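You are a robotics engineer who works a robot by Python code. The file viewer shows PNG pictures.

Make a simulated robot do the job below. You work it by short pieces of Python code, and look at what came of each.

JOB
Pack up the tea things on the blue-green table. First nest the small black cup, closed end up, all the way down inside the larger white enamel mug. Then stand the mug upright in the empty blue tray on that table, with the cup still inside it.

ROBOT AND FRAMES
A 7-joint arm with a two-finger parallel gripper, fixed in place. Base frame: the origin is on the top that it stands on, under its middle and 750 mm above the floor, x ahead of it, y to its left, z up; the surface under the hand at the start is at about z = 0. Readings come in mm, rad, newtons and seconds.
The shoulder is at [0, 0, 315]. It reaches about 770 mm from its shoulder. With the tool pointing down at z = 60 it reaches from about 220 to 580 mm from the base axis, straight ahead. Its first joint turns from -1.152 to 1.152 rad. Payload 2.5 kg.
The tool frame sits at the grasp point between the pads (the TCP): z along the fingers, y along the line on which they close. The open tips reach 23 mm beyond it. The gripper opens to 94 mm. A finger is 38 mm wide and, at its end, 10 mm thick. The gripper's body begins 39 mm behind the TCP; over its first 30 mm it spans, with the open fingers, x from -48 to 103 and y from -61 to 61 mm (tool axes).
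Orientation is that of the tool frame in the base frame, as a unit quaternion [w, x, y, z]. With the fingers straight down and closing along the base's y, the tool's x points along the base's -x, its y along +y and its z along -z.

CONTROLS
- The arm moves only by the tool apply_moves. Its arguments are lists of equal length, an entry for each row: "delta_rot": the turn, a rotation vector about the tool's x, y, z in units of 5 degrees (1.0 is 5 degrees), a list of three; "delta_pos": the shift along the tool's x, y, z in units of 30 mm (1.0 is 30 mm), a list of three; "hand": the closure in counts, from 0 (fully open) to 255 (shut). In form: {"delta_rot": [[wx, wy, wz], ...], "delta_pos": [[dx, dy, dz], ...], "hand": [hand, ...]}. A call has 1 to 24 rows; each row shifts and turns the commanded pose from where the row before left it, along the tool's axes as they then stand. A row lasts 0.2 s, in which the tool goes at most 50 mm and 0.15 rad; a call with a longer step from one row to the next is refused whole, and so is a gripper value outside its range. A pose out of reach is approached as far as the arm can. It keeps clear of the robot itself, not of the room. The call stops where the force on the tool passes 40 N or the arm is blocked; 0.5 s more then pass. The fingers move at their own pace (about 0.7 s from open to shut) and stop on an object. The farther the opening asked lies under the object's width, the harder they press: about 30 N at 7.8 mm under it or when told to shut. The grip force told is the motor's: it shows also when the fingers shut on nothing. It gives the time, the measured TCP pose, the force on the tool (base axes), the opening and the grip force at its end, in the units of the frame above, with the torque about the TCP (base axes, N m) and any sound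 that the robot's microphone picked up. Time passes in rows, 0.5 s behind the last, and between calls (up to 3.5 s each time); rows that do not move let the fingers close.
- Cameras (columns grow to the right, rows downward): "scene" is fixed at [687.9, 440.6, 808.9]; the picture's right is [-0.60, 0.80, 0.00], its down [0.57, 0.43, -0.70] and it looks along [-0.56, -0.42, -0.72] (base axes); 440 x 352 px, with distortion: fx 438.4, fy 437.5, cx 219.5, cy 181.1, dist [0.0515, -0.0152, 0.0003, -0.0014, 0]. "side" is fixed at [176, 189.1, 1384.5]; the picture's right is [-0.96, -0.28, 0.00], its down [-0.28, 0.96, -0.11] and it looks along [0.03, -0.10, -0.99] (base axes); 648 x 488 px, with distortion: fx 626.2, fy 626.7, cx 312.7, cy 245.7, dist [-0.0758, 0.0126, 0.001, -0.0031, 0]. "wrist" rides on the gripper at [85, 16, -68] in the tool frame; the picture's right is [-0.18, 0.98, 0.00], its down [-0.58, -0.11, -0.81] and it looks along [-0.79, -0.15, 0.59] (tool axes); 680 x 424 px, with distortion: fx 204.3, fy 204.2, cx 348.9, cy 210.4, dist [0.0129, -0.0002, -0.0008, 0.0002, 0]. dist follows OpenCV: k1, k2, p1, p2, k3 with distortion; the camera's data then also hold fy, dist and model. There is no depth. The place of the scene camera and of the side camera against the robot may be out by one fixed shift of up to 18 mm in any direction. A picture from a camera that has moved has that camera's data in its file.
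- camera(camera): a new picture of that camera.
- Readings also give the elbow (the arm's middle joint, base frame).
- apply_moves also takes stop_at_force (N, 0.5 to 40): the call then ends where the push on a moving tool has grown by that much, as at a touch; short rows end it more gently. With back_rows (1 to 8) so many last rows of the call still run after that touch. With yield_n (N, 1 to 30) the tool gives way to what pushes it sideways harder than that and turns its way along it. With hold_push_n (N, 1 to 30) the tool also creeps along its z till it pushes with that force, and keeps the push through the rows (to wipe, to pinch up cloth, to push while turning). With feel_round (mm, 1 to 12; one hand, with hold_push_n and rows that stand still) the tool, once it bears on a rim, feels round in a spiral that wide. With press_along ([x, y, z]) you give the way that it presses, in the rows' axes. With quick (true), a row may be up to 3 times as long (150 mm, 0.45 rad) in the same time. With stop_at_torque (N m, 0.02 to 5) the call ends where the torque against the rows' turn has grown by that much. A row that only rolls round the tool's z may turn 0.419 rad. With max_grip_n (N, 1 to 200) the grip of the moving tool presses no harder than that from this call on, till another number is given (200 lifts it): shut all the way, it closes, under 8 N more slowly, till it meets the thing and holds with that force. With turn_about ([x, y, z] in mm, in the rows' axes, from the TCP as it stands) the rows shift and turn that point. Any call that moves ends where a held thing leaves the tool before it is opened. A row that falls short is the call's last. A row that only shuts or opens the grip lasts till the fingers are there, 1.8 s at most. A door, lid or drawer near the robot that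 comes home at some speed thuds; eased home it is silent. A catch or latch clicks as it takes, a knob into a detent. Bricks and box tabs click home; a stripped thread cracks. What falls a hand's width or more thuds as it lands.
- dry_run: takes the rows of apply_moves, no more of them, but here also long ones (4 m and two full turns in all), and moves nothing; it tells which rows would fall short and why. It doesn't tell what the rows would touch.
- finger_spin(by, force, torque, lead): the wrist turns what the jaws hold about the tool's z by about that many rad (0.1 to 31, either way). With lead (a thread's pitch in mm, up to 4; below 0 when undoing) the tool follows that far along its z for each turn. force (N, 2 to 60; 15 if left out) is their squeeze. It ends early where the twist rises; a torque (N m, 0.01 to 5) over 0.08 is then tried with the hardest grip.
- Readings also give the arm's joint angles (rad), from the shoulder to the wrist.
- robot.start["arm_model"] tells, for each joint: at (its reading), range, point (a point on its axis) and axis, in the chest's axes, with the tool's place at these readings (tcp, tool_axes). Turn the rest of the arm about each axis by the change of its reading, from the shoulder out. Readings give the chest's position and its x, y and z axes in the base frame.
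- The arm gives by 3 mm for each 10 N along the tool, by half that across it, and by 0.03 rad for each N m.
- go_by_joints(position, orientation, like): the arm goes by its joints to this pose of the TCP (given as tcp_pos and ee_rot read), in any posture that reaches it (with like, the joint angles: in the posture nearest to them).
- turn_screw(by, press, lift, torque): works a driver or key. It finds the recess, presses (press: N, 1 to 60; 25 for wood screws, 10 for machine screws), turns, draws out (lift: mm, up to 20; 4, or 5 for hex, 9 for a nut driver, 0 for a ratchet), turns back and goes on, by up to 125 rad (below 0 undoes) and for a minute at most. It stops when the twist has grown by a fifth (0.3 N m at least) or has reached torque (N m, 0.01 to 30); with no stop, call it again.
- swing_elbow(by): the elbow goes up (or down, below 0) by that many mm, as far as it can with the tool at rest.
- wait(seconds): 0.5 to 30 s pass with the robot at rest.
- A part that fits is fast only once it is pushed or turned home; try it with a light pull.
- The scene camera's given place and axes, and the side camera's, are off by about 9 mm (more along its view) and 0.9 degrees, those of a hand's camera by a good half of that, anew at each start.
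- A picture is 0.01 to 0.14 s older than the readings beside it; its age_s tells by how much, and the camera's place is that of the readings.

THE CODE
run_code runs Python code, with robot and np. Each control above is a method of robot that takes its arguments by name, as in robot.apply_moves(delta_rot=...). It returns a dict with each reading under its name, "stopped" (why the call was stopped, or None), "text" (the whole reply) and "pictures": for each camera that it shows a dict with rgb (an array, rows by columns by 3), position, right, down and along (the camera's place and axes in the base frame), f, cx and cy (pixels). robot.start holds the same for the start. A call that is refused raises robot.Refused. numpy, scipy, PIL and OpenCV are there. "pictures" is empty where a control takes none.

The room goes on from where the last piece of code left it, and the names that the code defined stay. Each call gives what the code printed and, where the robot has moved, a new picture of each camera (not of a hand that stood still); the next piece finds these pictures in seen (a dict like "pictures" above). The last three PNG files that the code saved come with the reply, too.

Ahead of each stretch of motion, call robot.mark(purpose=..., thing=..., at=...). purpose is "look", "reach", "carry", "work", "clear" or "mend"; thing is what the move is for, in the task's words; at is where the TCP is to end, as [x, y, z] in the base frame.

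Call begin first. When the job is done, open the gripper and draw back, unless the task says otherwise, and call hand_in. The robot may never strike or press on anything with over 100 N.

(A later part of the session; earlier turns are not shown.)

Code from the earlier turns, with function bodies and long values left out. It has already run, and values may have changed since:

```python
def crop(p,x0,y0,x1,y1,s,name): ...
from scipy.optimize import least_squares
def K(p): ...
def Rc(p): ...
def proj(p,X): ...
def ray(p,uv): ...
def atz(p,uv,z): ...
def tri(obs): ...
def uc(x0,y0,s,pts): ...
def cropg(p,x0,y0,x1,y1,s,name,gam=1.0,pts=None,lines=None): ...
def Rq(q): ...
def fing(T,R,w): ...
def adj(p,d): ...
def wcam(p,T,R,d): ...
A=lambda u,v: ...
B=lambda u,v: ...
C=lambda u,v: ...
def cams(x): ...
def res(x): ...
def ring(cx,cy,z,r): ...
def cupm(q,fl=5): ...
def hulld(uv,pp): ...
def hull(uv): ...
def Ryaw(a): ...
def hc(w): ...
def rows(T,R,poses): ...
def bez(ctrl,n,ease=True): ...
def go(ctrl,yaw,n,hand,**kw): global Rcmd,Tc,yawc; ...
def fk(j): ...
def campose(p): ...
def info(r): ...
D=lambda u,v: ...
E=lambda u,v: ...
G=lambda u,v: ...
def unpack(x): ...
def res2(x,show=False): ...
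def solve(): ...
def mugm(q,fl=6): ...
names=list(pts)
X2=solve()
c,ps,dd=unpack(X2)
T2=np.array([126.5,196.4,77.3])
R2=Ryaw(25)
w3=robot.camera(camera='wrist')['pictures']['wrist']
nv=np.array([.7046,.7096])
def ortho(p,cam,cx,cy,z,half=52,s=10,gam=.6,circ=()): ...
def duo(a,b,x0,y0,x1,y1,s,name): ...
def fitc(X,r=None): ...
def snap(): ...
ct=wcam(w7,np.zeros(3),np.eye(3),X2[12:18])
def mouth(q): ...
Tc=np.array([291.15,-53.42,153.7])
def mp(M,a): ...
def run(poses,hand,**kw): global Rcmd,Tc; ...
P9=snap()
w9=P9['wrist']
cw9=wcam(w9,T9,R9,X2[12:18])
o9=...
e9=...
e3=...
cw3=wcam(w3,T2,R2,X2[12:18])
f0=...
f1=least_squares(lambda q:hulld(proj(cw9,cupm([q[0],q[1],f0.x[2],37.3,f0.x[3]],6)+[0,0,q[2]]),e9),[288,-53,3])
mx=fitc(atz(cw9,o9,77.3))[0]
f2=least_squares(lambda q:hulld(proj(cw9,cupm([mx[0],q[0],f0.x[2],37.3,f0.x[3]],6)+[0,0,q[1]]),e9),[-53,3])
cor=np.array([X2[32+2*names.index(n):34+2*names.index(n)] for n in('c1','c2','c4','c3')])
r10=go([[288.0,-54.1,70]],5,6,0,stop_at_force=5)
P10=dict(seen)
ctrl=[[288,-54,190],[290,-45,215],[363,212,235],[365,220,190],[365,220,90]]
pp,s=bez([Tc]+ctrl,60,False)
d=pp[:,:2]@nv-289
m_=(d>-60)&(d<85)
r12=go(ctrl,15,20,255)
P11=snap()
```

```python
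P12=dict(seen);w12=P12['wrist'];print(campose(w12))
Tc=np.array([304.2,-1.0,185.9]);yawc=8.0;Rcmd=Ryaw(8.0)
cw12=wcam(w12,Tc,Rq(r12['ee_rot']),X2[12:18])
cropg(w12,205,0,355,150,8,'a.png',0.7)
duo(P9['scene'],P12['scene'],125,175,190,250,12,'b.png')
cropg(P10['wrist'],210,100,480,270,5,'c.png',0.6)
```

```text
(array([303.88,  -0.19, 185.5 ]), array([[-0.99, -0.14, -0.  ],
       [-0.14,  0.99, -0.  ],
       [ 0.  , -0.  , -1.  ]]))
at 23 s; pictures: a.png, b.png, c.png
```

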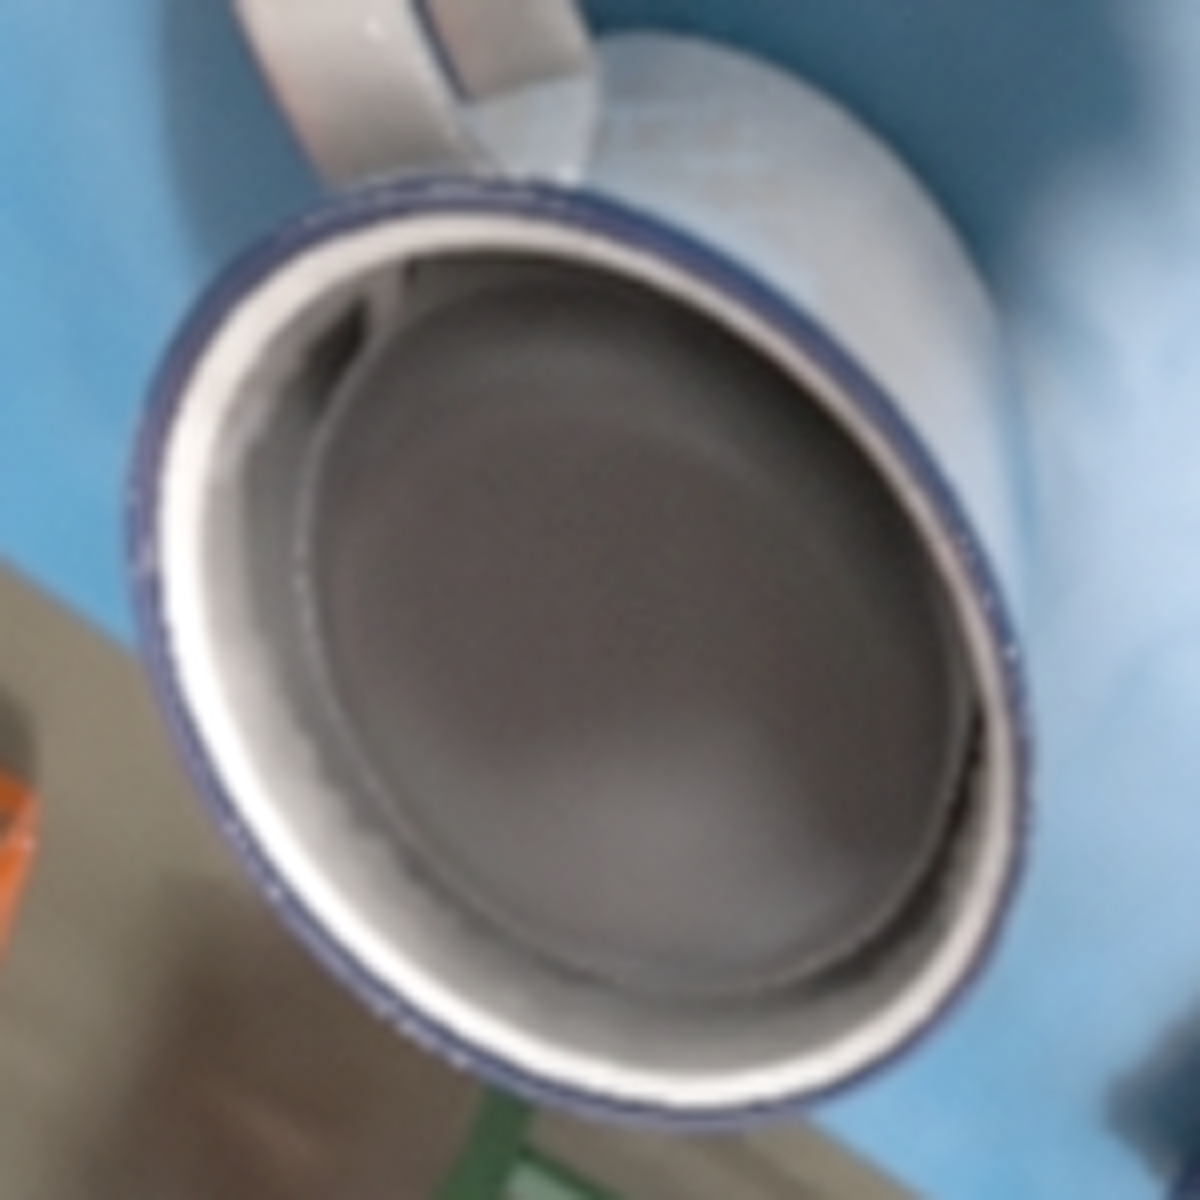

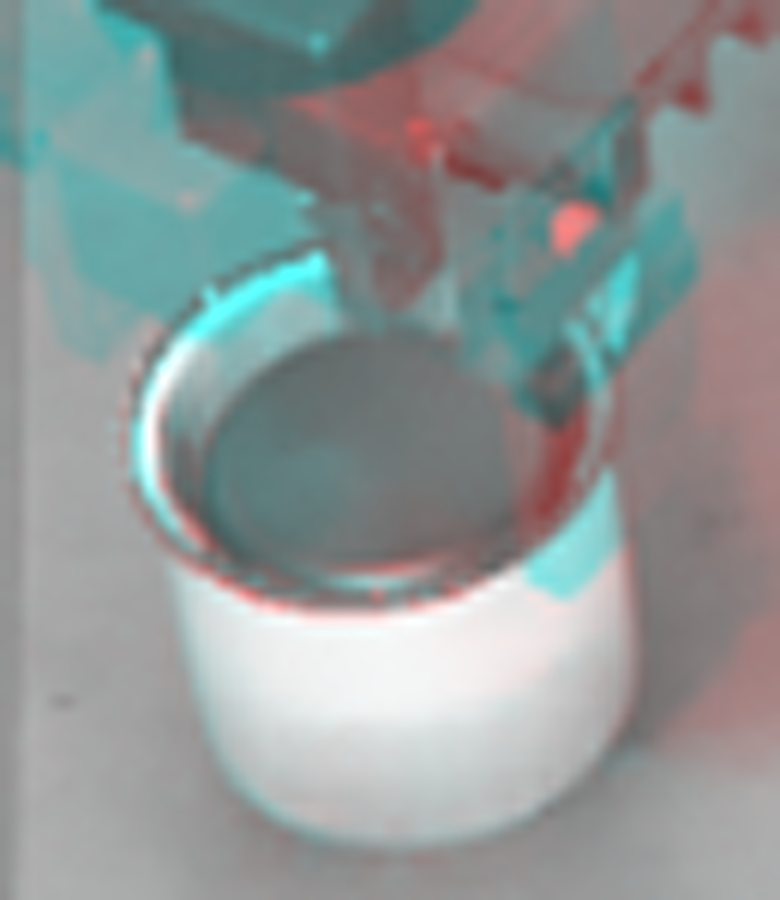

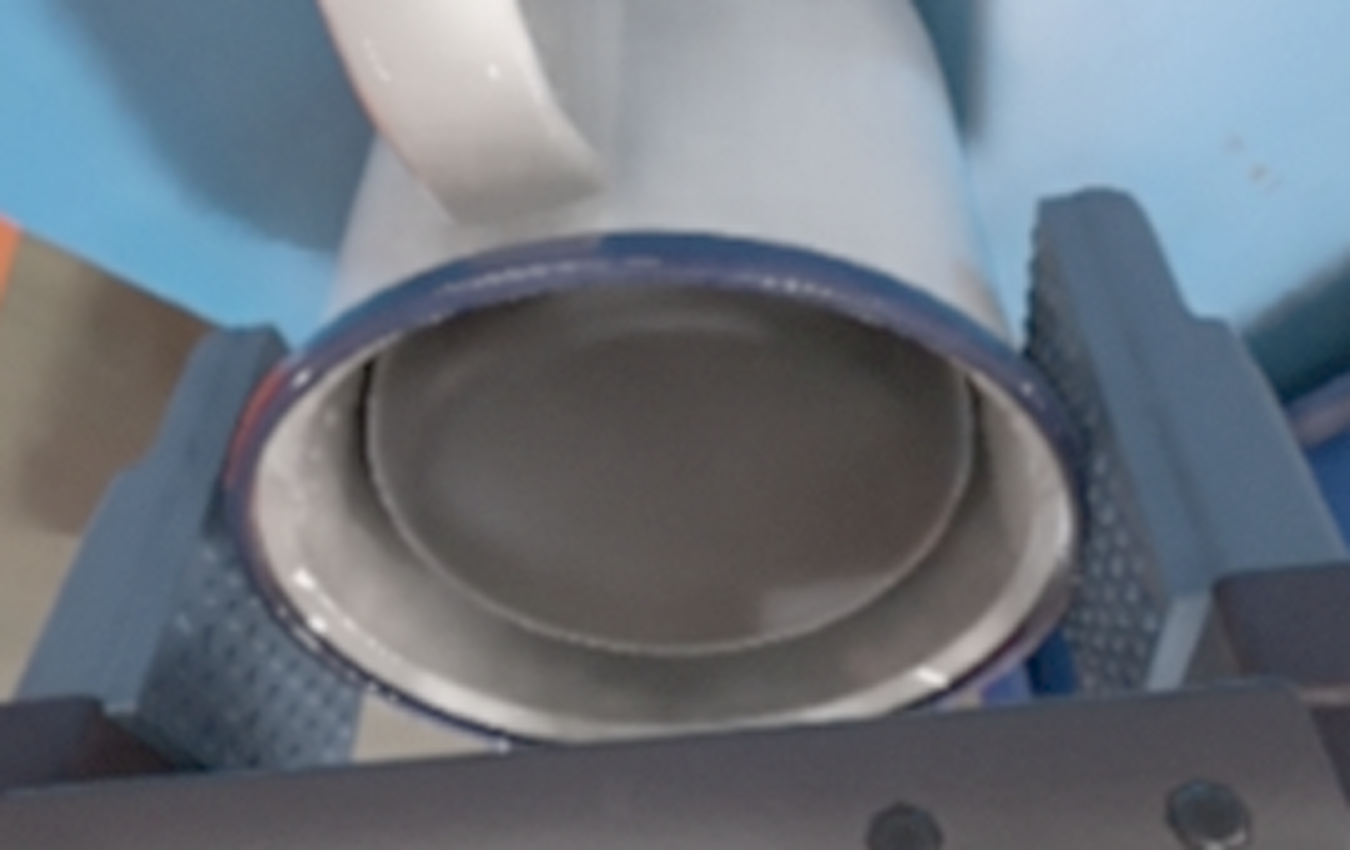

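```python
o12=uc(205,0,8,[[124,520],[145,380],[215,265],[330,192],[480,172],[620,200],[780,295],[920,450],[1010,640],[1036,790],[1010,930],[930,1040],[820,1105],[690,1128],[540,1108],[400,1035],[270,905],[170,730]])
print('mug',fitc(atz(cw12,o12,77.3)))
def toolpt(uv,y):
    d=ray(ct,uv)[0];return ct['position']+d*(y-ct['position'][1])/d[1]
def toolptx(uv,x):
    d=ray(ct,uv)[0];return ct['position']+d*(x-ct['position'][0])/d[0]
for nm,uv in(('pad top inner',[1175,597]),('pad top outer',[1208,595]),('carriage',[1215,580]),('tip',[1040,203])): print(nm,toolptx(uc(210,100,5,uv),19))
print('pad top edge',toolpt(uc(210,100,5,[1147,685]),43))
ps_=[([290,-54,110],Ryaw(5)),([290,-54,47],Ryaw(5)),([290,-54,180],Ryaw(5)),([365,220,180],Ryaw(15)),([365,220,48],Ryaw(15))]
print(robot.dry_run(**rows(Tc,Rcmd,ps_),hand=[0]*5)['text'])
```

```text
mug (array([290.7 , -54.65,  44.7 ]), np.float64(1.06))
pad top inner [ 19.    42.92 -28.95]
pad top outer [ 19.    45.19 -29.07]
carriage [ 19.    46.04 -27.83]
tip [19.   42.88 20.21]
pad top edge [  5.23  43.   -28.82]
every row is in reach
at 23 s; pictures: scene, wrist, side
```

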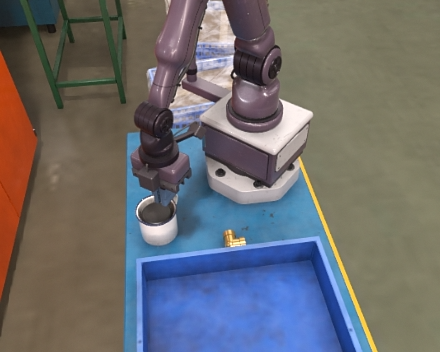

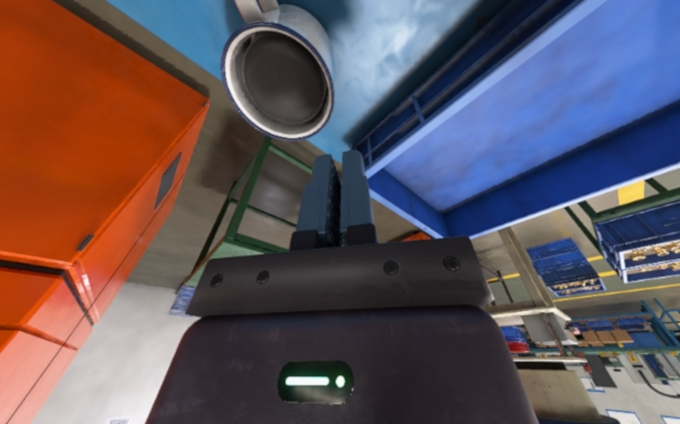

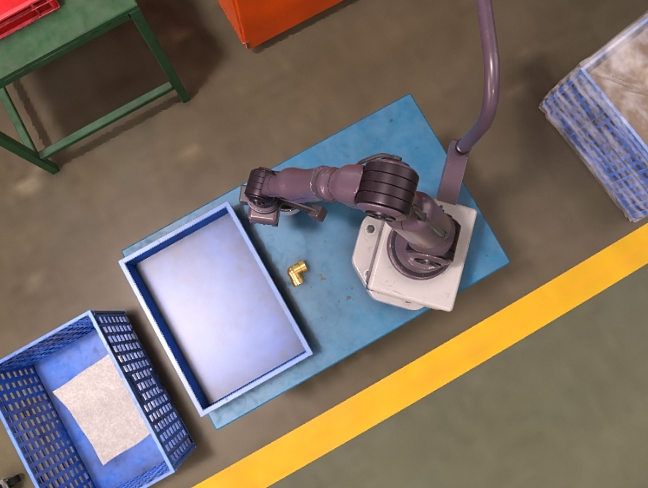

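```python
robot.mark(purpose='mend',thing='white enamel mug, gripped anew and deeper',at=[290,-54,44])
r13=go([[294,-42,172],[289.8,-54.5,150],[289.8,-54.5,108]],5,8,0,max_grip_n=200);info(r13)
P13=snap();w13=P13['wrist'];print(campose(w13))
duo(w9,w13,220,30,470,250,5,'a.png');cropg(w13,265,85,425,235,8,'b.png',0.6)
```

```text
time: 25.2
tcp_pos: [289.4, -56.0, 108.4]
ee_rot: [0.002, -0.047, 0.999, -0.002]
wrist_force: [0.8, 0.6, 0.6]
torque: [-0.01, -0.01, -0.01]
width: 94.2
gripper_force: 0.1
joint angles: [0.152, 0.545, -0.035, 2.295, 0.045, 0.298, -0.319]
elbow: [178.0, -24.8, 559.5]
joints allow a turn about the tool's z of: [4.363, -3.84]
chest position: [-0.1, 1.1, 314.5]
chest axes: [[1.0, 0.0, 0.0], [0.0, 1.0, 0.0], [0.0, 0.0, 1.0]]
cmd [289.8 -54.5 108. ] fk [289.78 -54.77 108.08] [-0.32 -0.18  0.39]
(array([288.79, -54.41, 107.61]), array([[-1.  , -0.09,  0.  ],
       [-0.09,  1.  , -0.  ],
       [-0.  , -0.  , -1.  ]]))
at 25 s; pictures: scene, wrist, side, a.png, b.png
```

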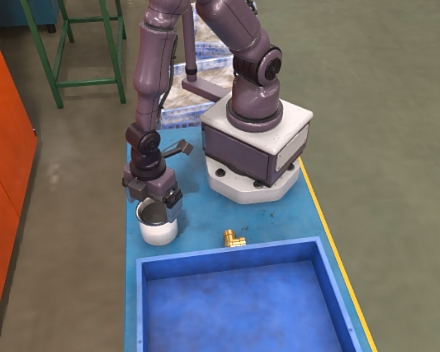

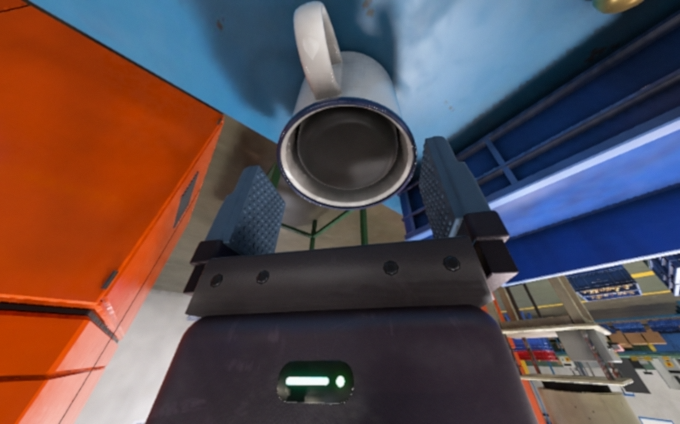

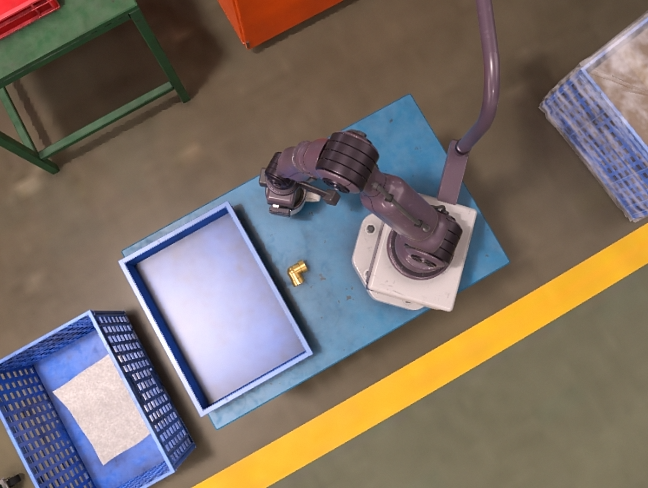

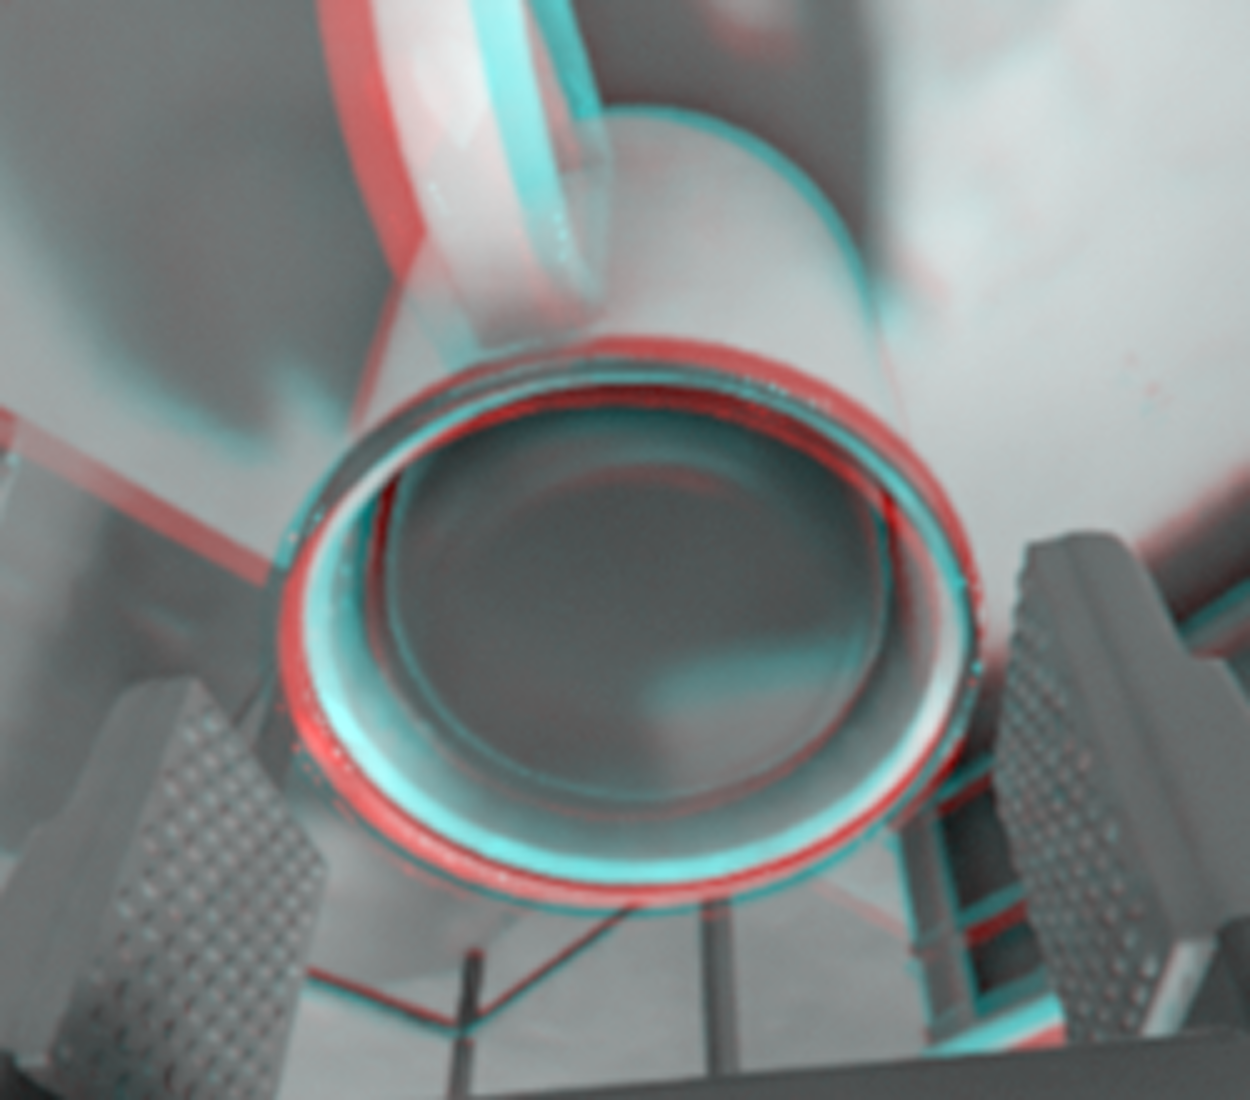

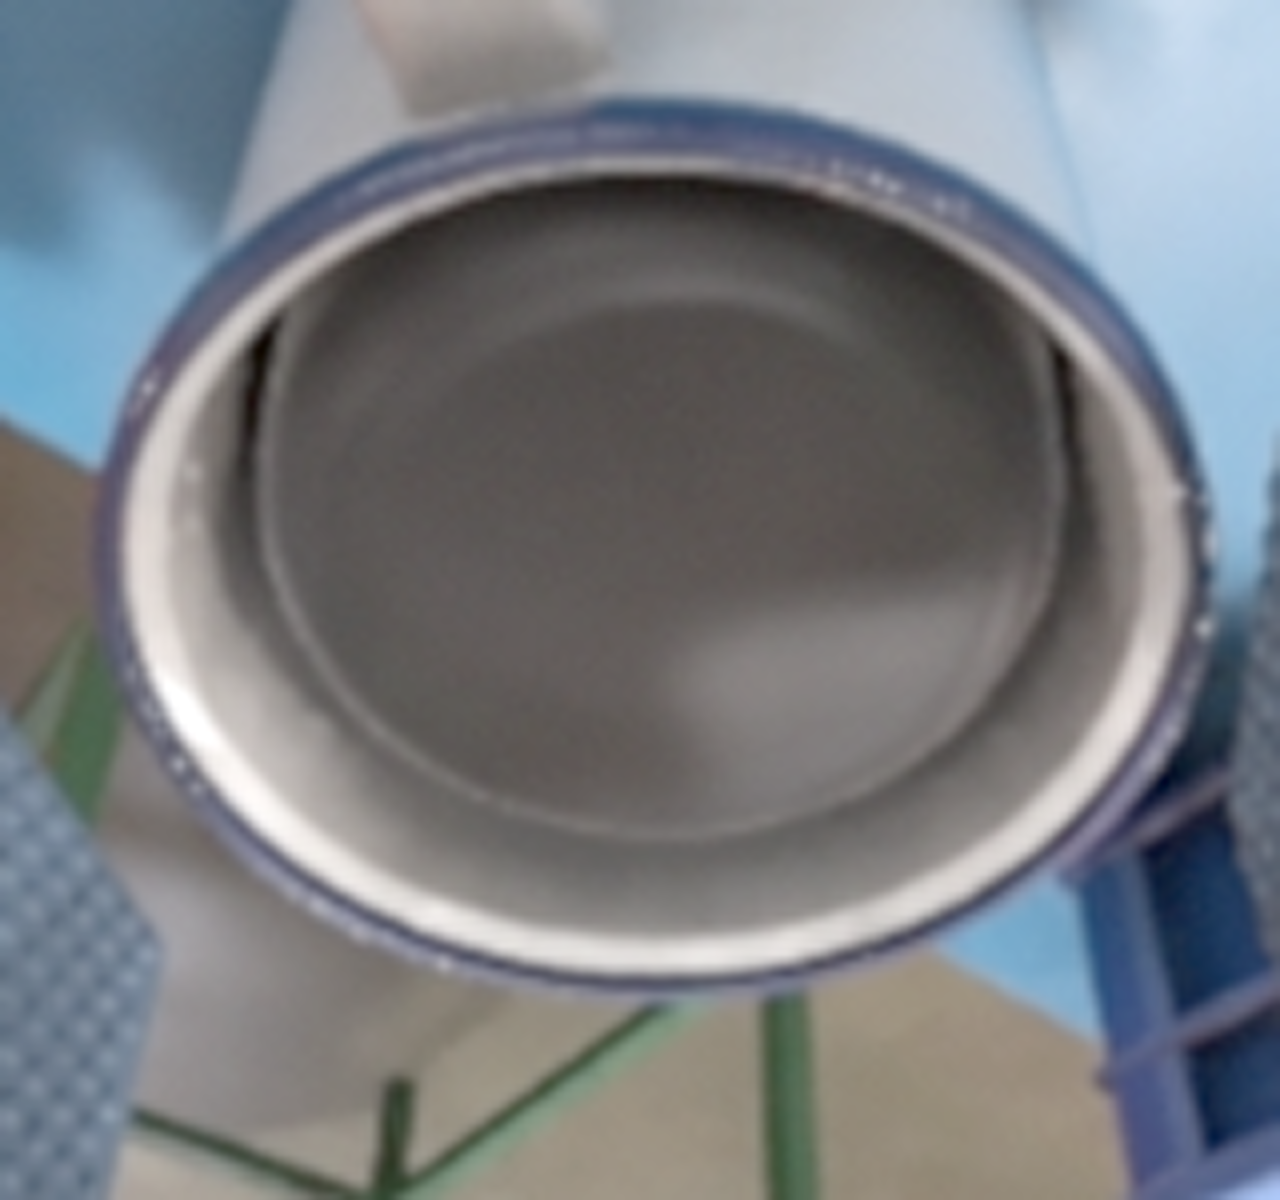

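```python
r14=go([[289.8,-53.6,106],[289.8,-53.7,100],[289.8,-53.7,44]],5,8,0,stop_at_force=5);info(r14)
if not r14['stopped']:
    r15=robot.apply_moves(delta_pos=[[0,0,0]],delta_rot=[[0,0,0]],hand=[255]);print(r15['text'])
P14=snap();cropg(P14['wrist'],180,40,520,290,4,'a.png',0.6)
```

```text
time: 28.3
tcp_pos: [289.6, -54.9, 44.1]
ee_rot: [0.002, -0.047, 0.999, -0.002]
wrist_force: [0.5, -0.1, 0.4]
torque: [-0.02, 0.03, 0.0]
width: 94.2
gripper_force: 0.1
joint angles: [0.171, 0.78, -0.016, 2.239, 0.049, 0.119, -0.323]
elbow: [227.8, -38.0, 510.5]
joints allow a turn about the tool's z of: [4.538, -3.84]
chest position: [-0.1, 1.1, 314.5]
chest axes: [[1.0, 0.0, 0.0], [0.0, 1.0, 0.0], [0.0, 0.0, 1.0]]
cmd [289.8 -53.7  44. ] fk [289.7  -55.46  43.61] [-0.34 -0.16  0.27]
time: 29.3
tcp_pos: [289.8, -54.9, 44.3]
ee_rot: [0.0, -0.043, 0.999, -0.004]
wrist_force: [0.6, 0.4, 0.3]
mean force: [-0.04, -0.01, 0.26]
torque: [0.05, 0.02, -0.01]
width: 80.6
gripper_force: 30.5
joint angles: [0.171, 0.78, -0.016, 2.238, 0.052, 0.12, -0.319]
elbow: [227.8, -38.0, 510.5]
joints allow a turn about the tool's z of: [4.538, -3.84]
chest position: [-0.1, 1.1, 314.5]
chest axes: [[1.0, 0.0, 0.0], [0.0, 1.0, 0.0], [0.0, 0.0, 1.0]]
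at 29 s; pictures: scene, wrist, side, a.png
```

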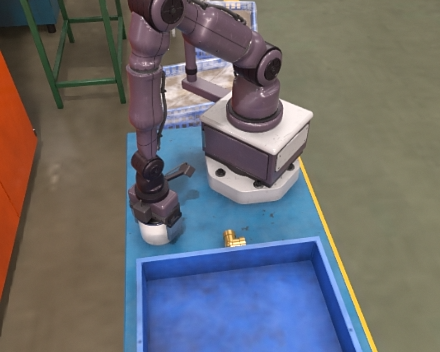

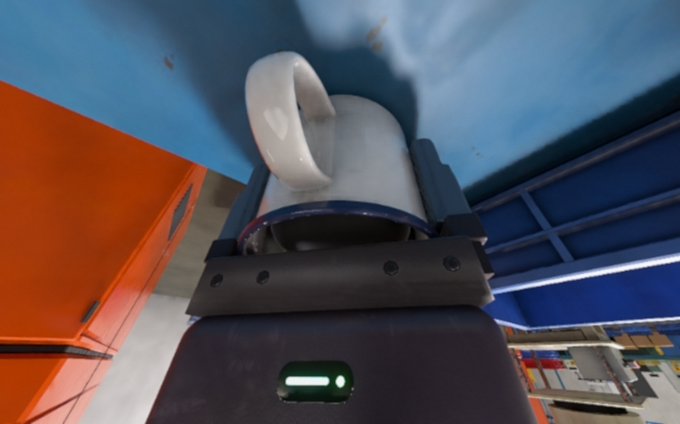

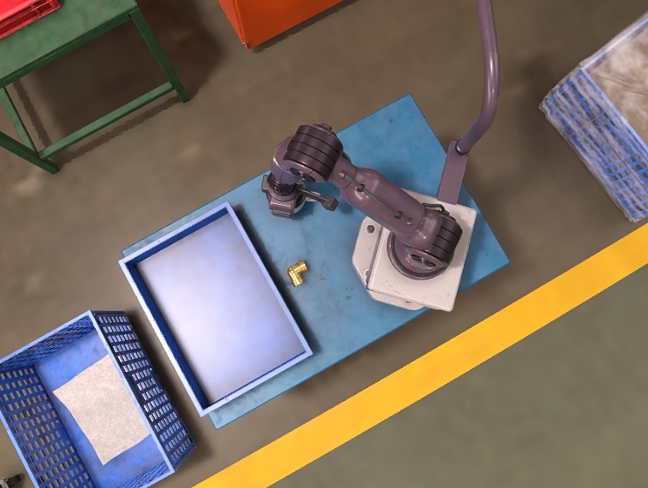

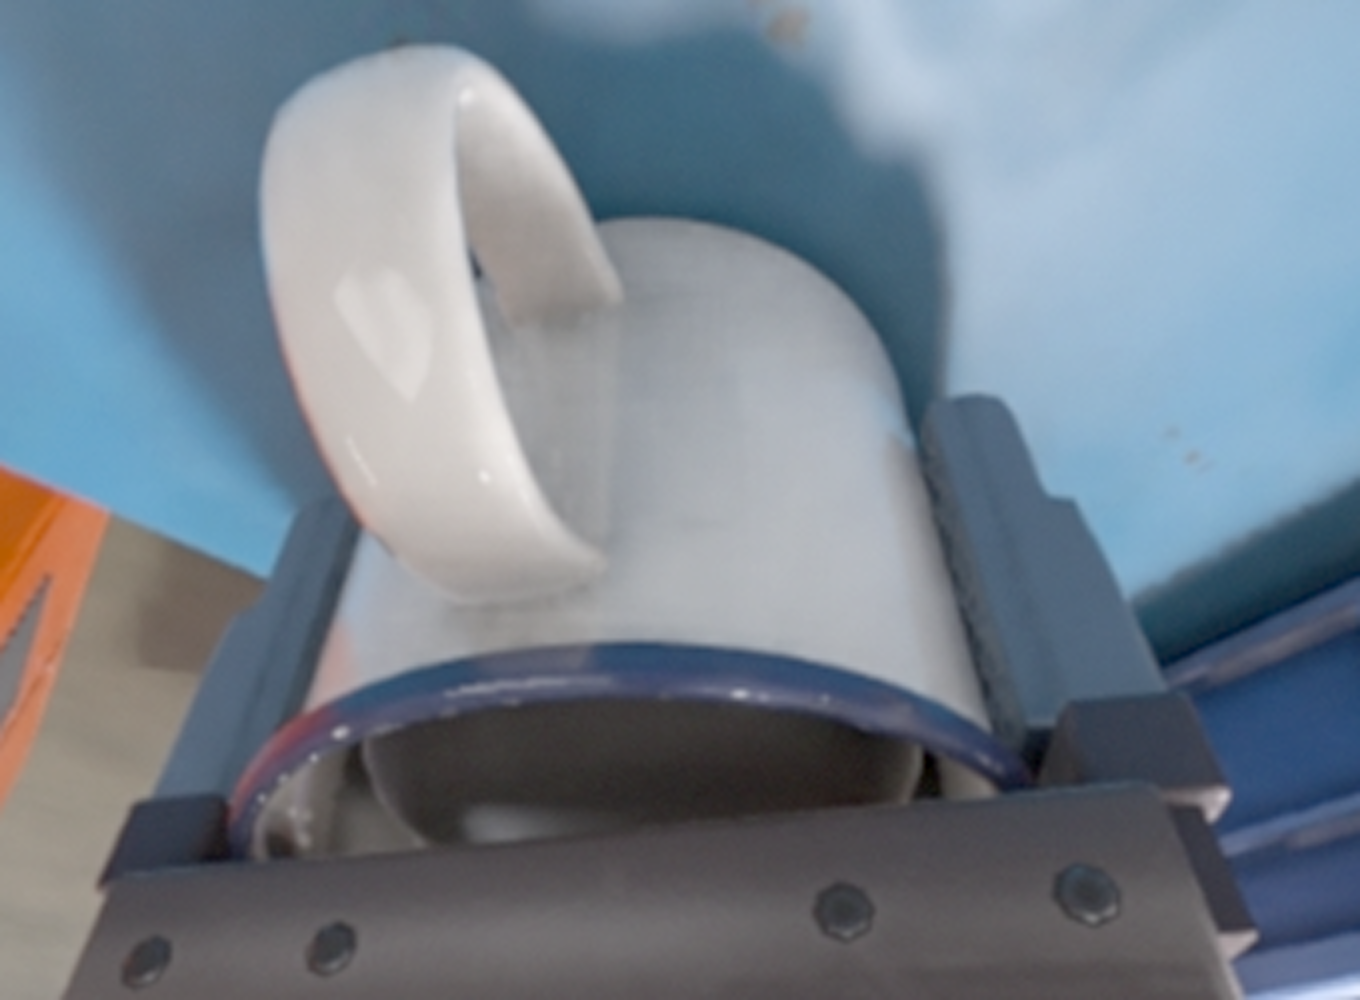

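```python
robot.mark(purpose='carry',thing='white enamel mug with the cup, to the blue tray',at=[365,220,50])
r16=run([([289.8,-53.7,z],Ryaw(5)) for z in(46,50,56,62,66,66,66)],255)
P15=snap();duo(P14['wrist'],P15['wrist'],180,40,520,290,4,'a.png')
```

```text
time: 30.8
tcp_pos: [290.3, -54.0, 65.0]
ee_rot: [0.0, -0.044, 0.999, -0.004]
wrist_force: [0.4, 0.5, -2.3]
mean force: [0.06, 0.57, -1.72]
torque: [0.02, -0.01, 0.01]
width: 80.6
gripper_force: 30.0
joint angles: [0.162, 0.698, -0.021, 2.265, 0.052, 0.175, -0.316]
elbow: [212.0, -36.3, 527.7]
joints allow a turn about the tool's z of: [4.363, -3.84]
chest position: [-0.1, 1.1, 314.5]
chest axes: [[1.0, 0.0, 0.0], [0.0, 1.0, 0.0], [0.0, 0.0, 1.0]]
cmd [289.8 -53.7  66. ] fk [289.72 -53.93  65.89] [-0.29 -0.18 -0.03]
at 31 s; pictures: scene, wrist, side, a.png
```

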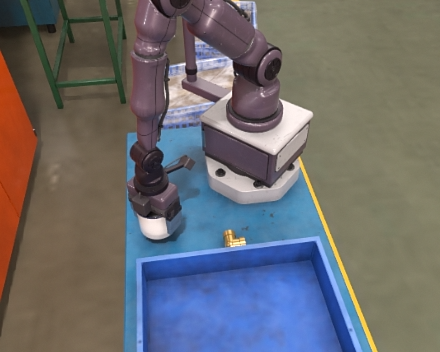

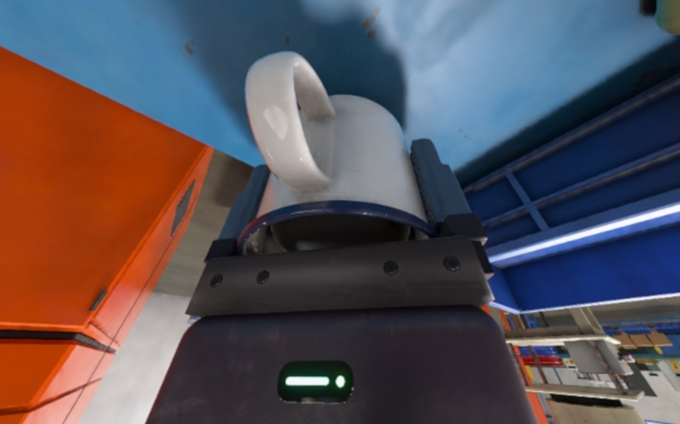

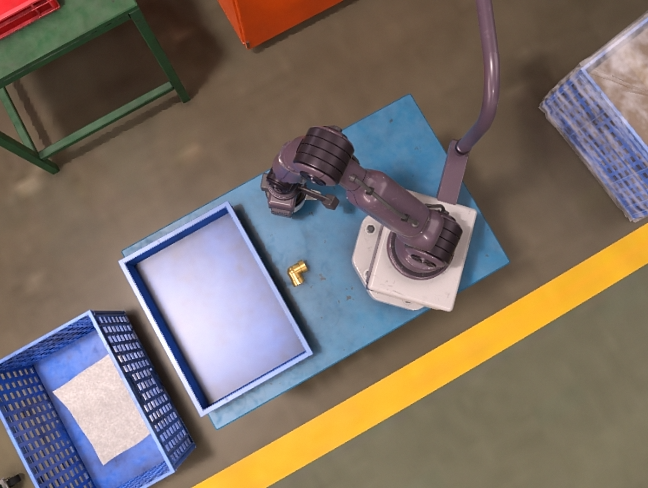

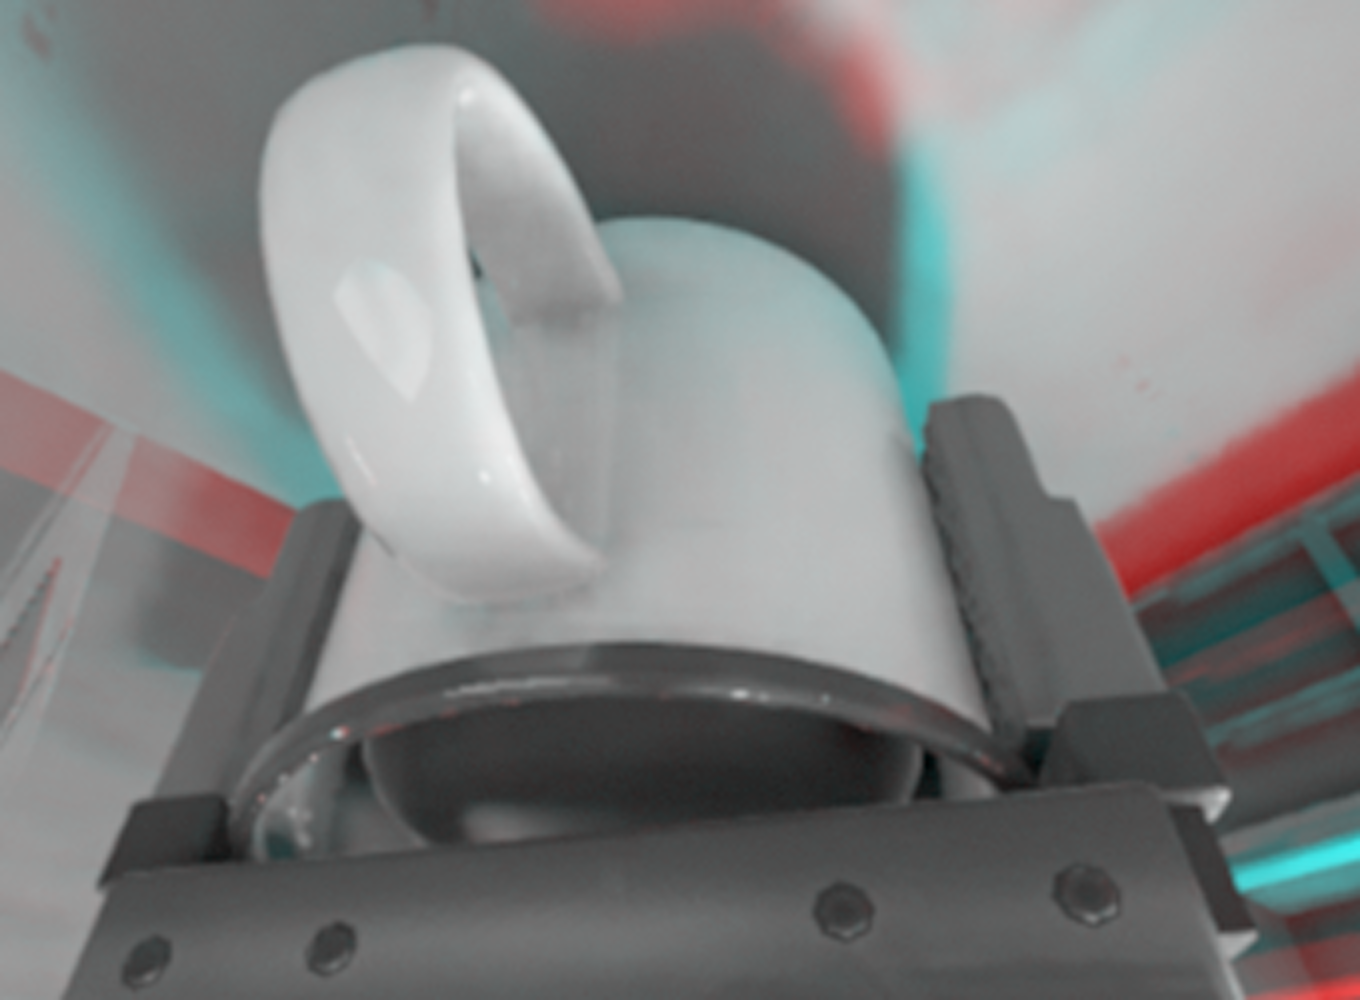

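```python
ctrl=[[289.8,-53.7,150],[292,-45,175],[363,212,195],[365,220,160],[365,220,68]]
pp,s=bez([Tc]+ctrl,60,False);d=pp[:,:2]@nv-289
m_=(d>-70)&(d<90);print('lowest mug bottom near wall',pp[m_,2].min()-44,'top',pp[:,2].max())
assert pp[m_,2].min()-44>92
r17=go(ctrl,15,20,255)
if not r17['stopped']:
    r18=run([([365,220,z],Ryaw(15)) for z in(64,60,57,54.5,52.5,50.5,48.5,46.5,44.5,42.5)],255,stop_at_force=3)
P16=snap();duo(P15['wrist'],P16['wrist'],180,40,520,290,4,'a.png')
```

```text
lowest mug bottom near wall 109.621779323656 top 168.5880697065142
time: 35.2
tcp_pos: [365.2, 219.5, 68.1]
ee_rot: [-0.001, -0.131, 0.991, 0.0]
wrist_force: [0.8, -0.5, -2.5]
torque: [-0.03, 0.03, -0.05]
width: 80.6
gripper_force: 30.1
joint angles: [-0.529, 0.89, 0.017, 1.716, -0.03, 0.541, 0.304]
elbow: [215.0, 126.4, 482.8]
joints allow a turn about the tool's z of: [3.316, -4.014]
chest position: [-0.1, 1.1, 314.5]
chest axes: [[1.0, 0.0, 0.0], [0.0, 1.0, 0.0], [0.0, 0.0, 1.0]]
time: 37.2
tcp_pos: [363.8, 220.5, 49.6]
ee_rot: [-0.002, -0.131, 0.991, 0.0]
wrist_force: [0.1, -0.9, 0.0]
torque: [0.03, -0.03, 0.0]
width: 80.6
gripper_force: 29.8
joint angles: [-0.531, 0.937, 0.017, 1.7, -0.03, 0.508, 0.305]
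elbow: [222.0, 132.4, 469.7]
joints allow a turn about the tool's z of: [3.491, -4.014]
chest position: [-0.1, 1.1, 314.5]
chest axes: [[1.0, 0.0, 0.0], [0.0, 1.0, 0.0], [0.0, 0.0, 1.0]]
stopped in row 8: the force on the tool changed by as much as was asked; the commanded pose now lies on the row's line, as far along as the tool got
cmd [365.  220.   42.5] fk [364.89 220.65  50.22] [-0.13  0.13  0.03]
at 37 s; pictures: scene, wrist, side, a.png
```

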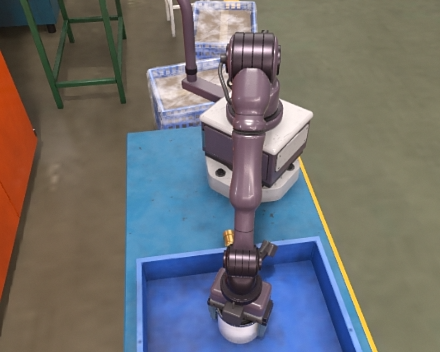

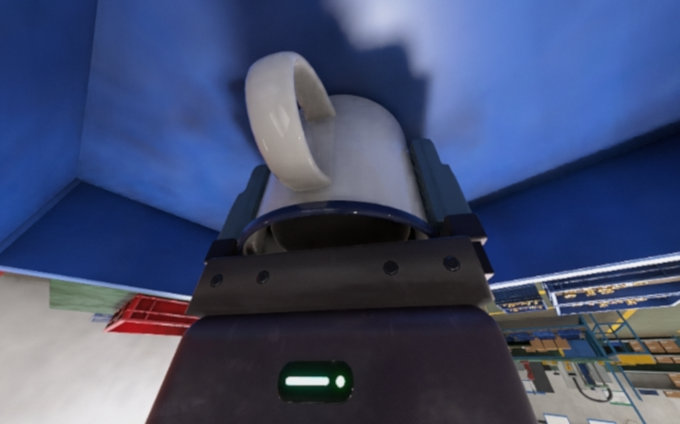

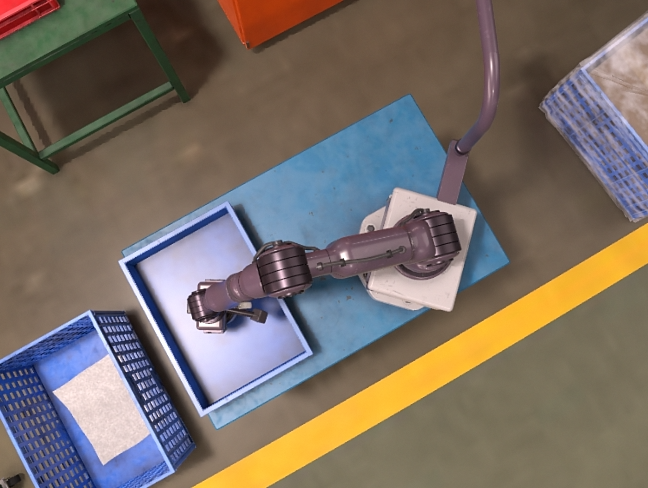

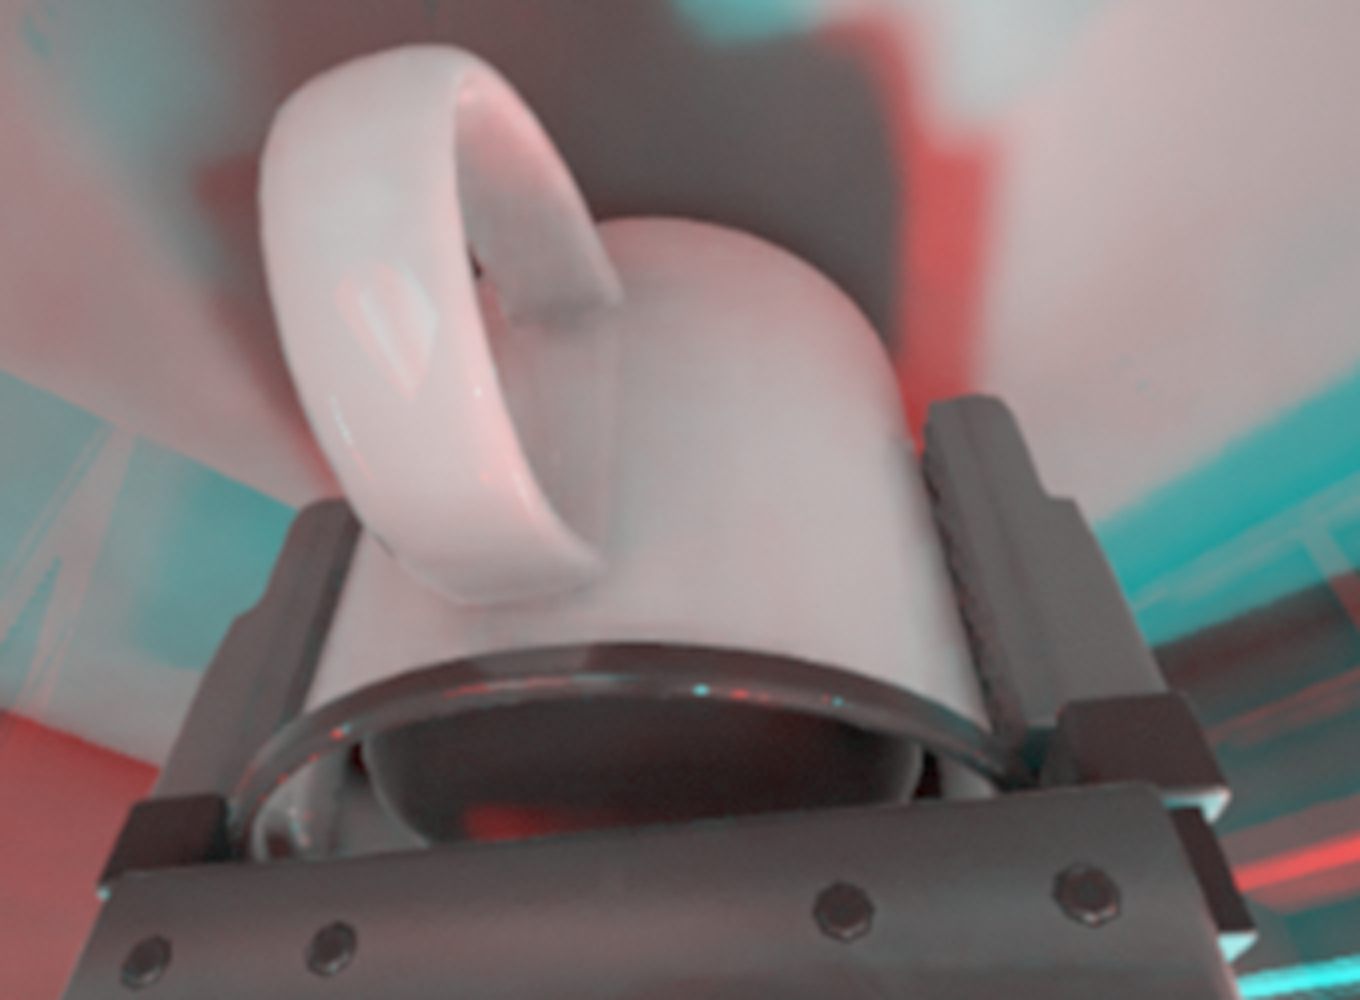

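```python
Tc=np.array([365,220,50.2])
robot.mark(purpose='clear',thing='white enamel mug',at=[350,205,200])
r19=robot.apply_moves(delta_pos=[[0,0,0]],delta_rot=[[0,0,0]],hand=[0]);print(r19['text'])
P17=snap()
cropg(P17['wrist'],180,40,520,290,4,'a.png',0.6,lines=[proj(ct,ring(0,0,-33,44.3))])
```

```text
time: 37.8
tcp_pos: [363.9, 220.6, 49.7]
ee_rot: [-0.001, -0.131, 0.991, 0.0]
wrist_force: [0.2, -0.3, -0.7]
mean force: [-0.1, -0.4, -0.34]
torque: [0.0, -0.02, 0.02]
width: 94.2
gripper_force: 0.1
joint angles: [-0.532, 0.937, 0.016, 1.702, -0.03, 0.508, 0.307]
elbow: [219.2, 133.1, 470.7]
joints allow a turn about the tool's z of: [3.491, -4.014]
chest position: [-0.1, 1.1, 314.5]
chest axes: [[1.0, 0.0, 0.0], [0.0, 1.0, 0.0], [0.0, 0.0, 1.0]]
at 38 s; pictures: scene, wrist, side, a.png
```

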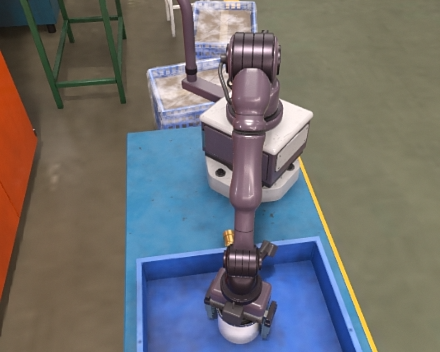

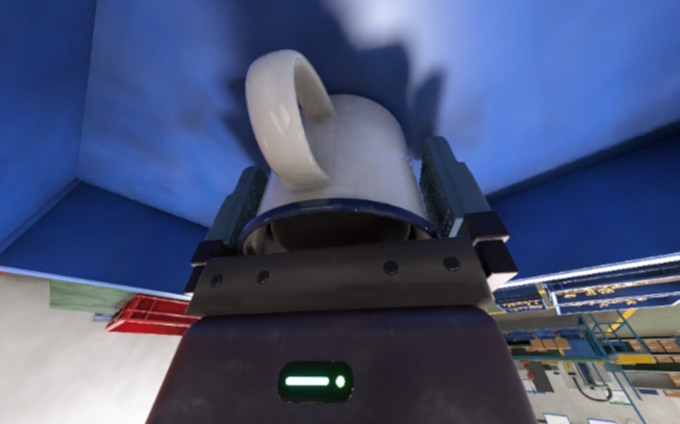

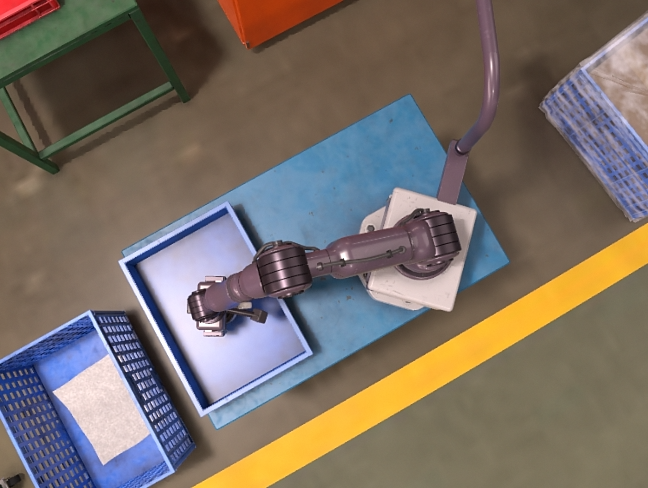

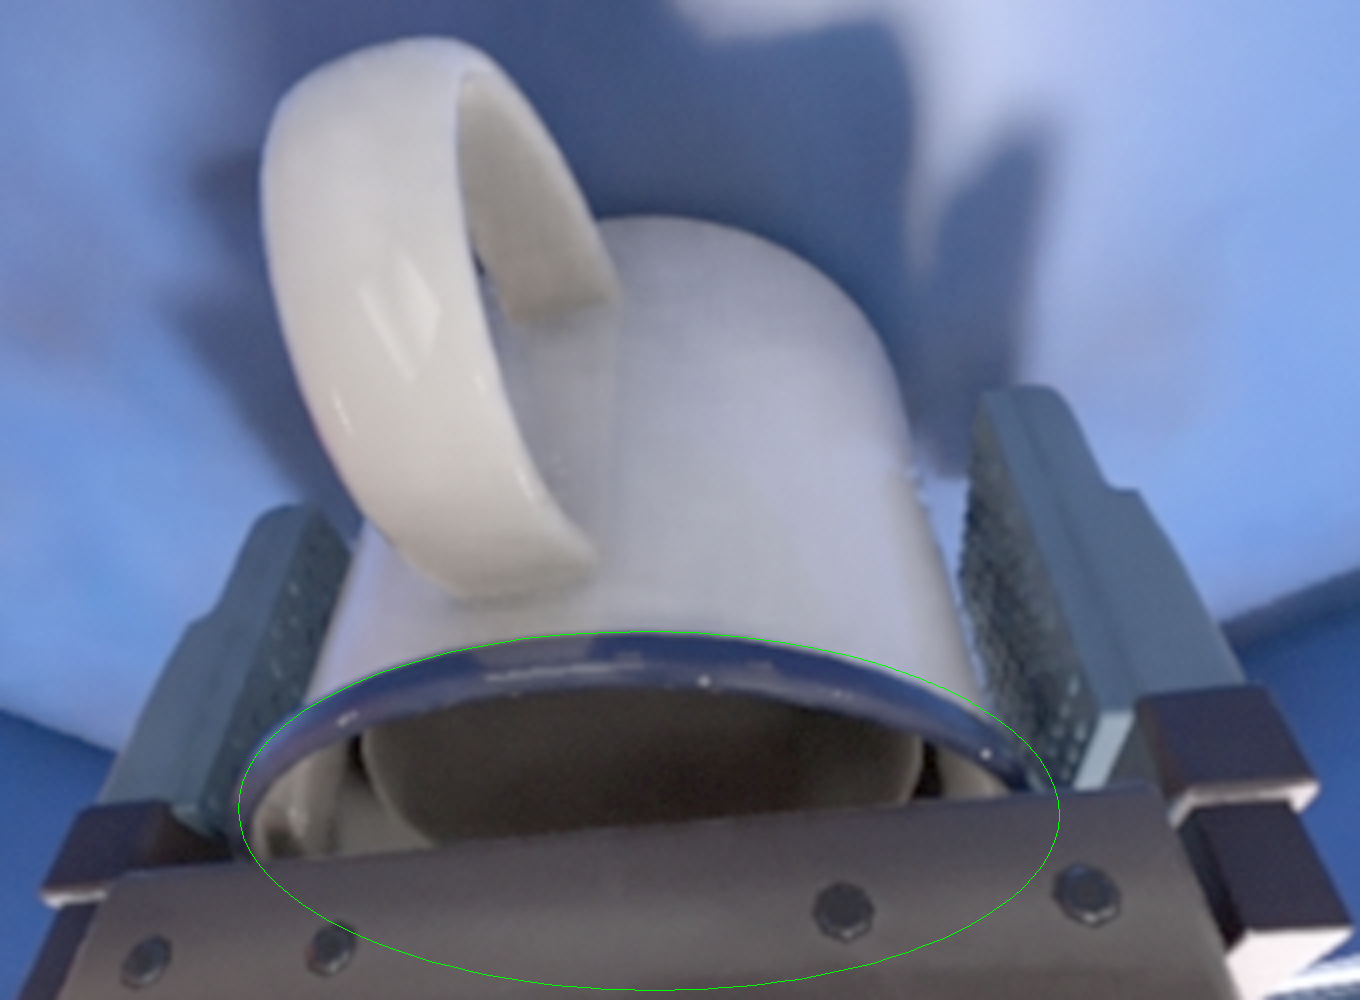

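```python
robot.mark(purpose='clear',thing='white enamel mug',at=[365,220,205])
r20=run([([365,219.5,z],Ryaw(15)) for z in(53,58,65,75,88,104,123,145,167,186,199,205)],0)
P18=snap();w18=P18['wrist']
cw18=wcam(w18,fk(r20['joint angles'])[0],Rq(r20['ee_rot']),X2[12:18])
cropg(w18,275,0,415,150,8,'a.png',0.7)
cropg(P18['scene'],190,250,290,352,9,'b.png',0.8)
```

```text
time: 40.6
tcp_pos: [364.8, 220.3, 204.8]
ee_rot: [-0.002, -0.131, 0.991, 0.0]
wrist_force: [-0.7, -0.7, -0.6]
torque: [0.04, 0.01, 0.01]
width: 94.2
gripper_force: 0.0
joint angles: [-0.522, 0.565, 0.028, 1.728, -0.021, 0.853, 0.3]
elbow: [158.2, 94.2, 555.9]
joints allow a turn about the tool's z of: [3.142, -4.014]
chest position: [-0.1, 1.1, 314.5]
chest axes: [[1.0, 0.0, 0.0], [0.0, 1.0, 0.0], [0.0, 0.0, 1.0]]
cmd [365.  219.5 205. ] fk [364.87 220.37 204.98] [-0.16  0.18 -0.13]
at 41 s; pictures: scene, wrist, side, a.png, b.png
```

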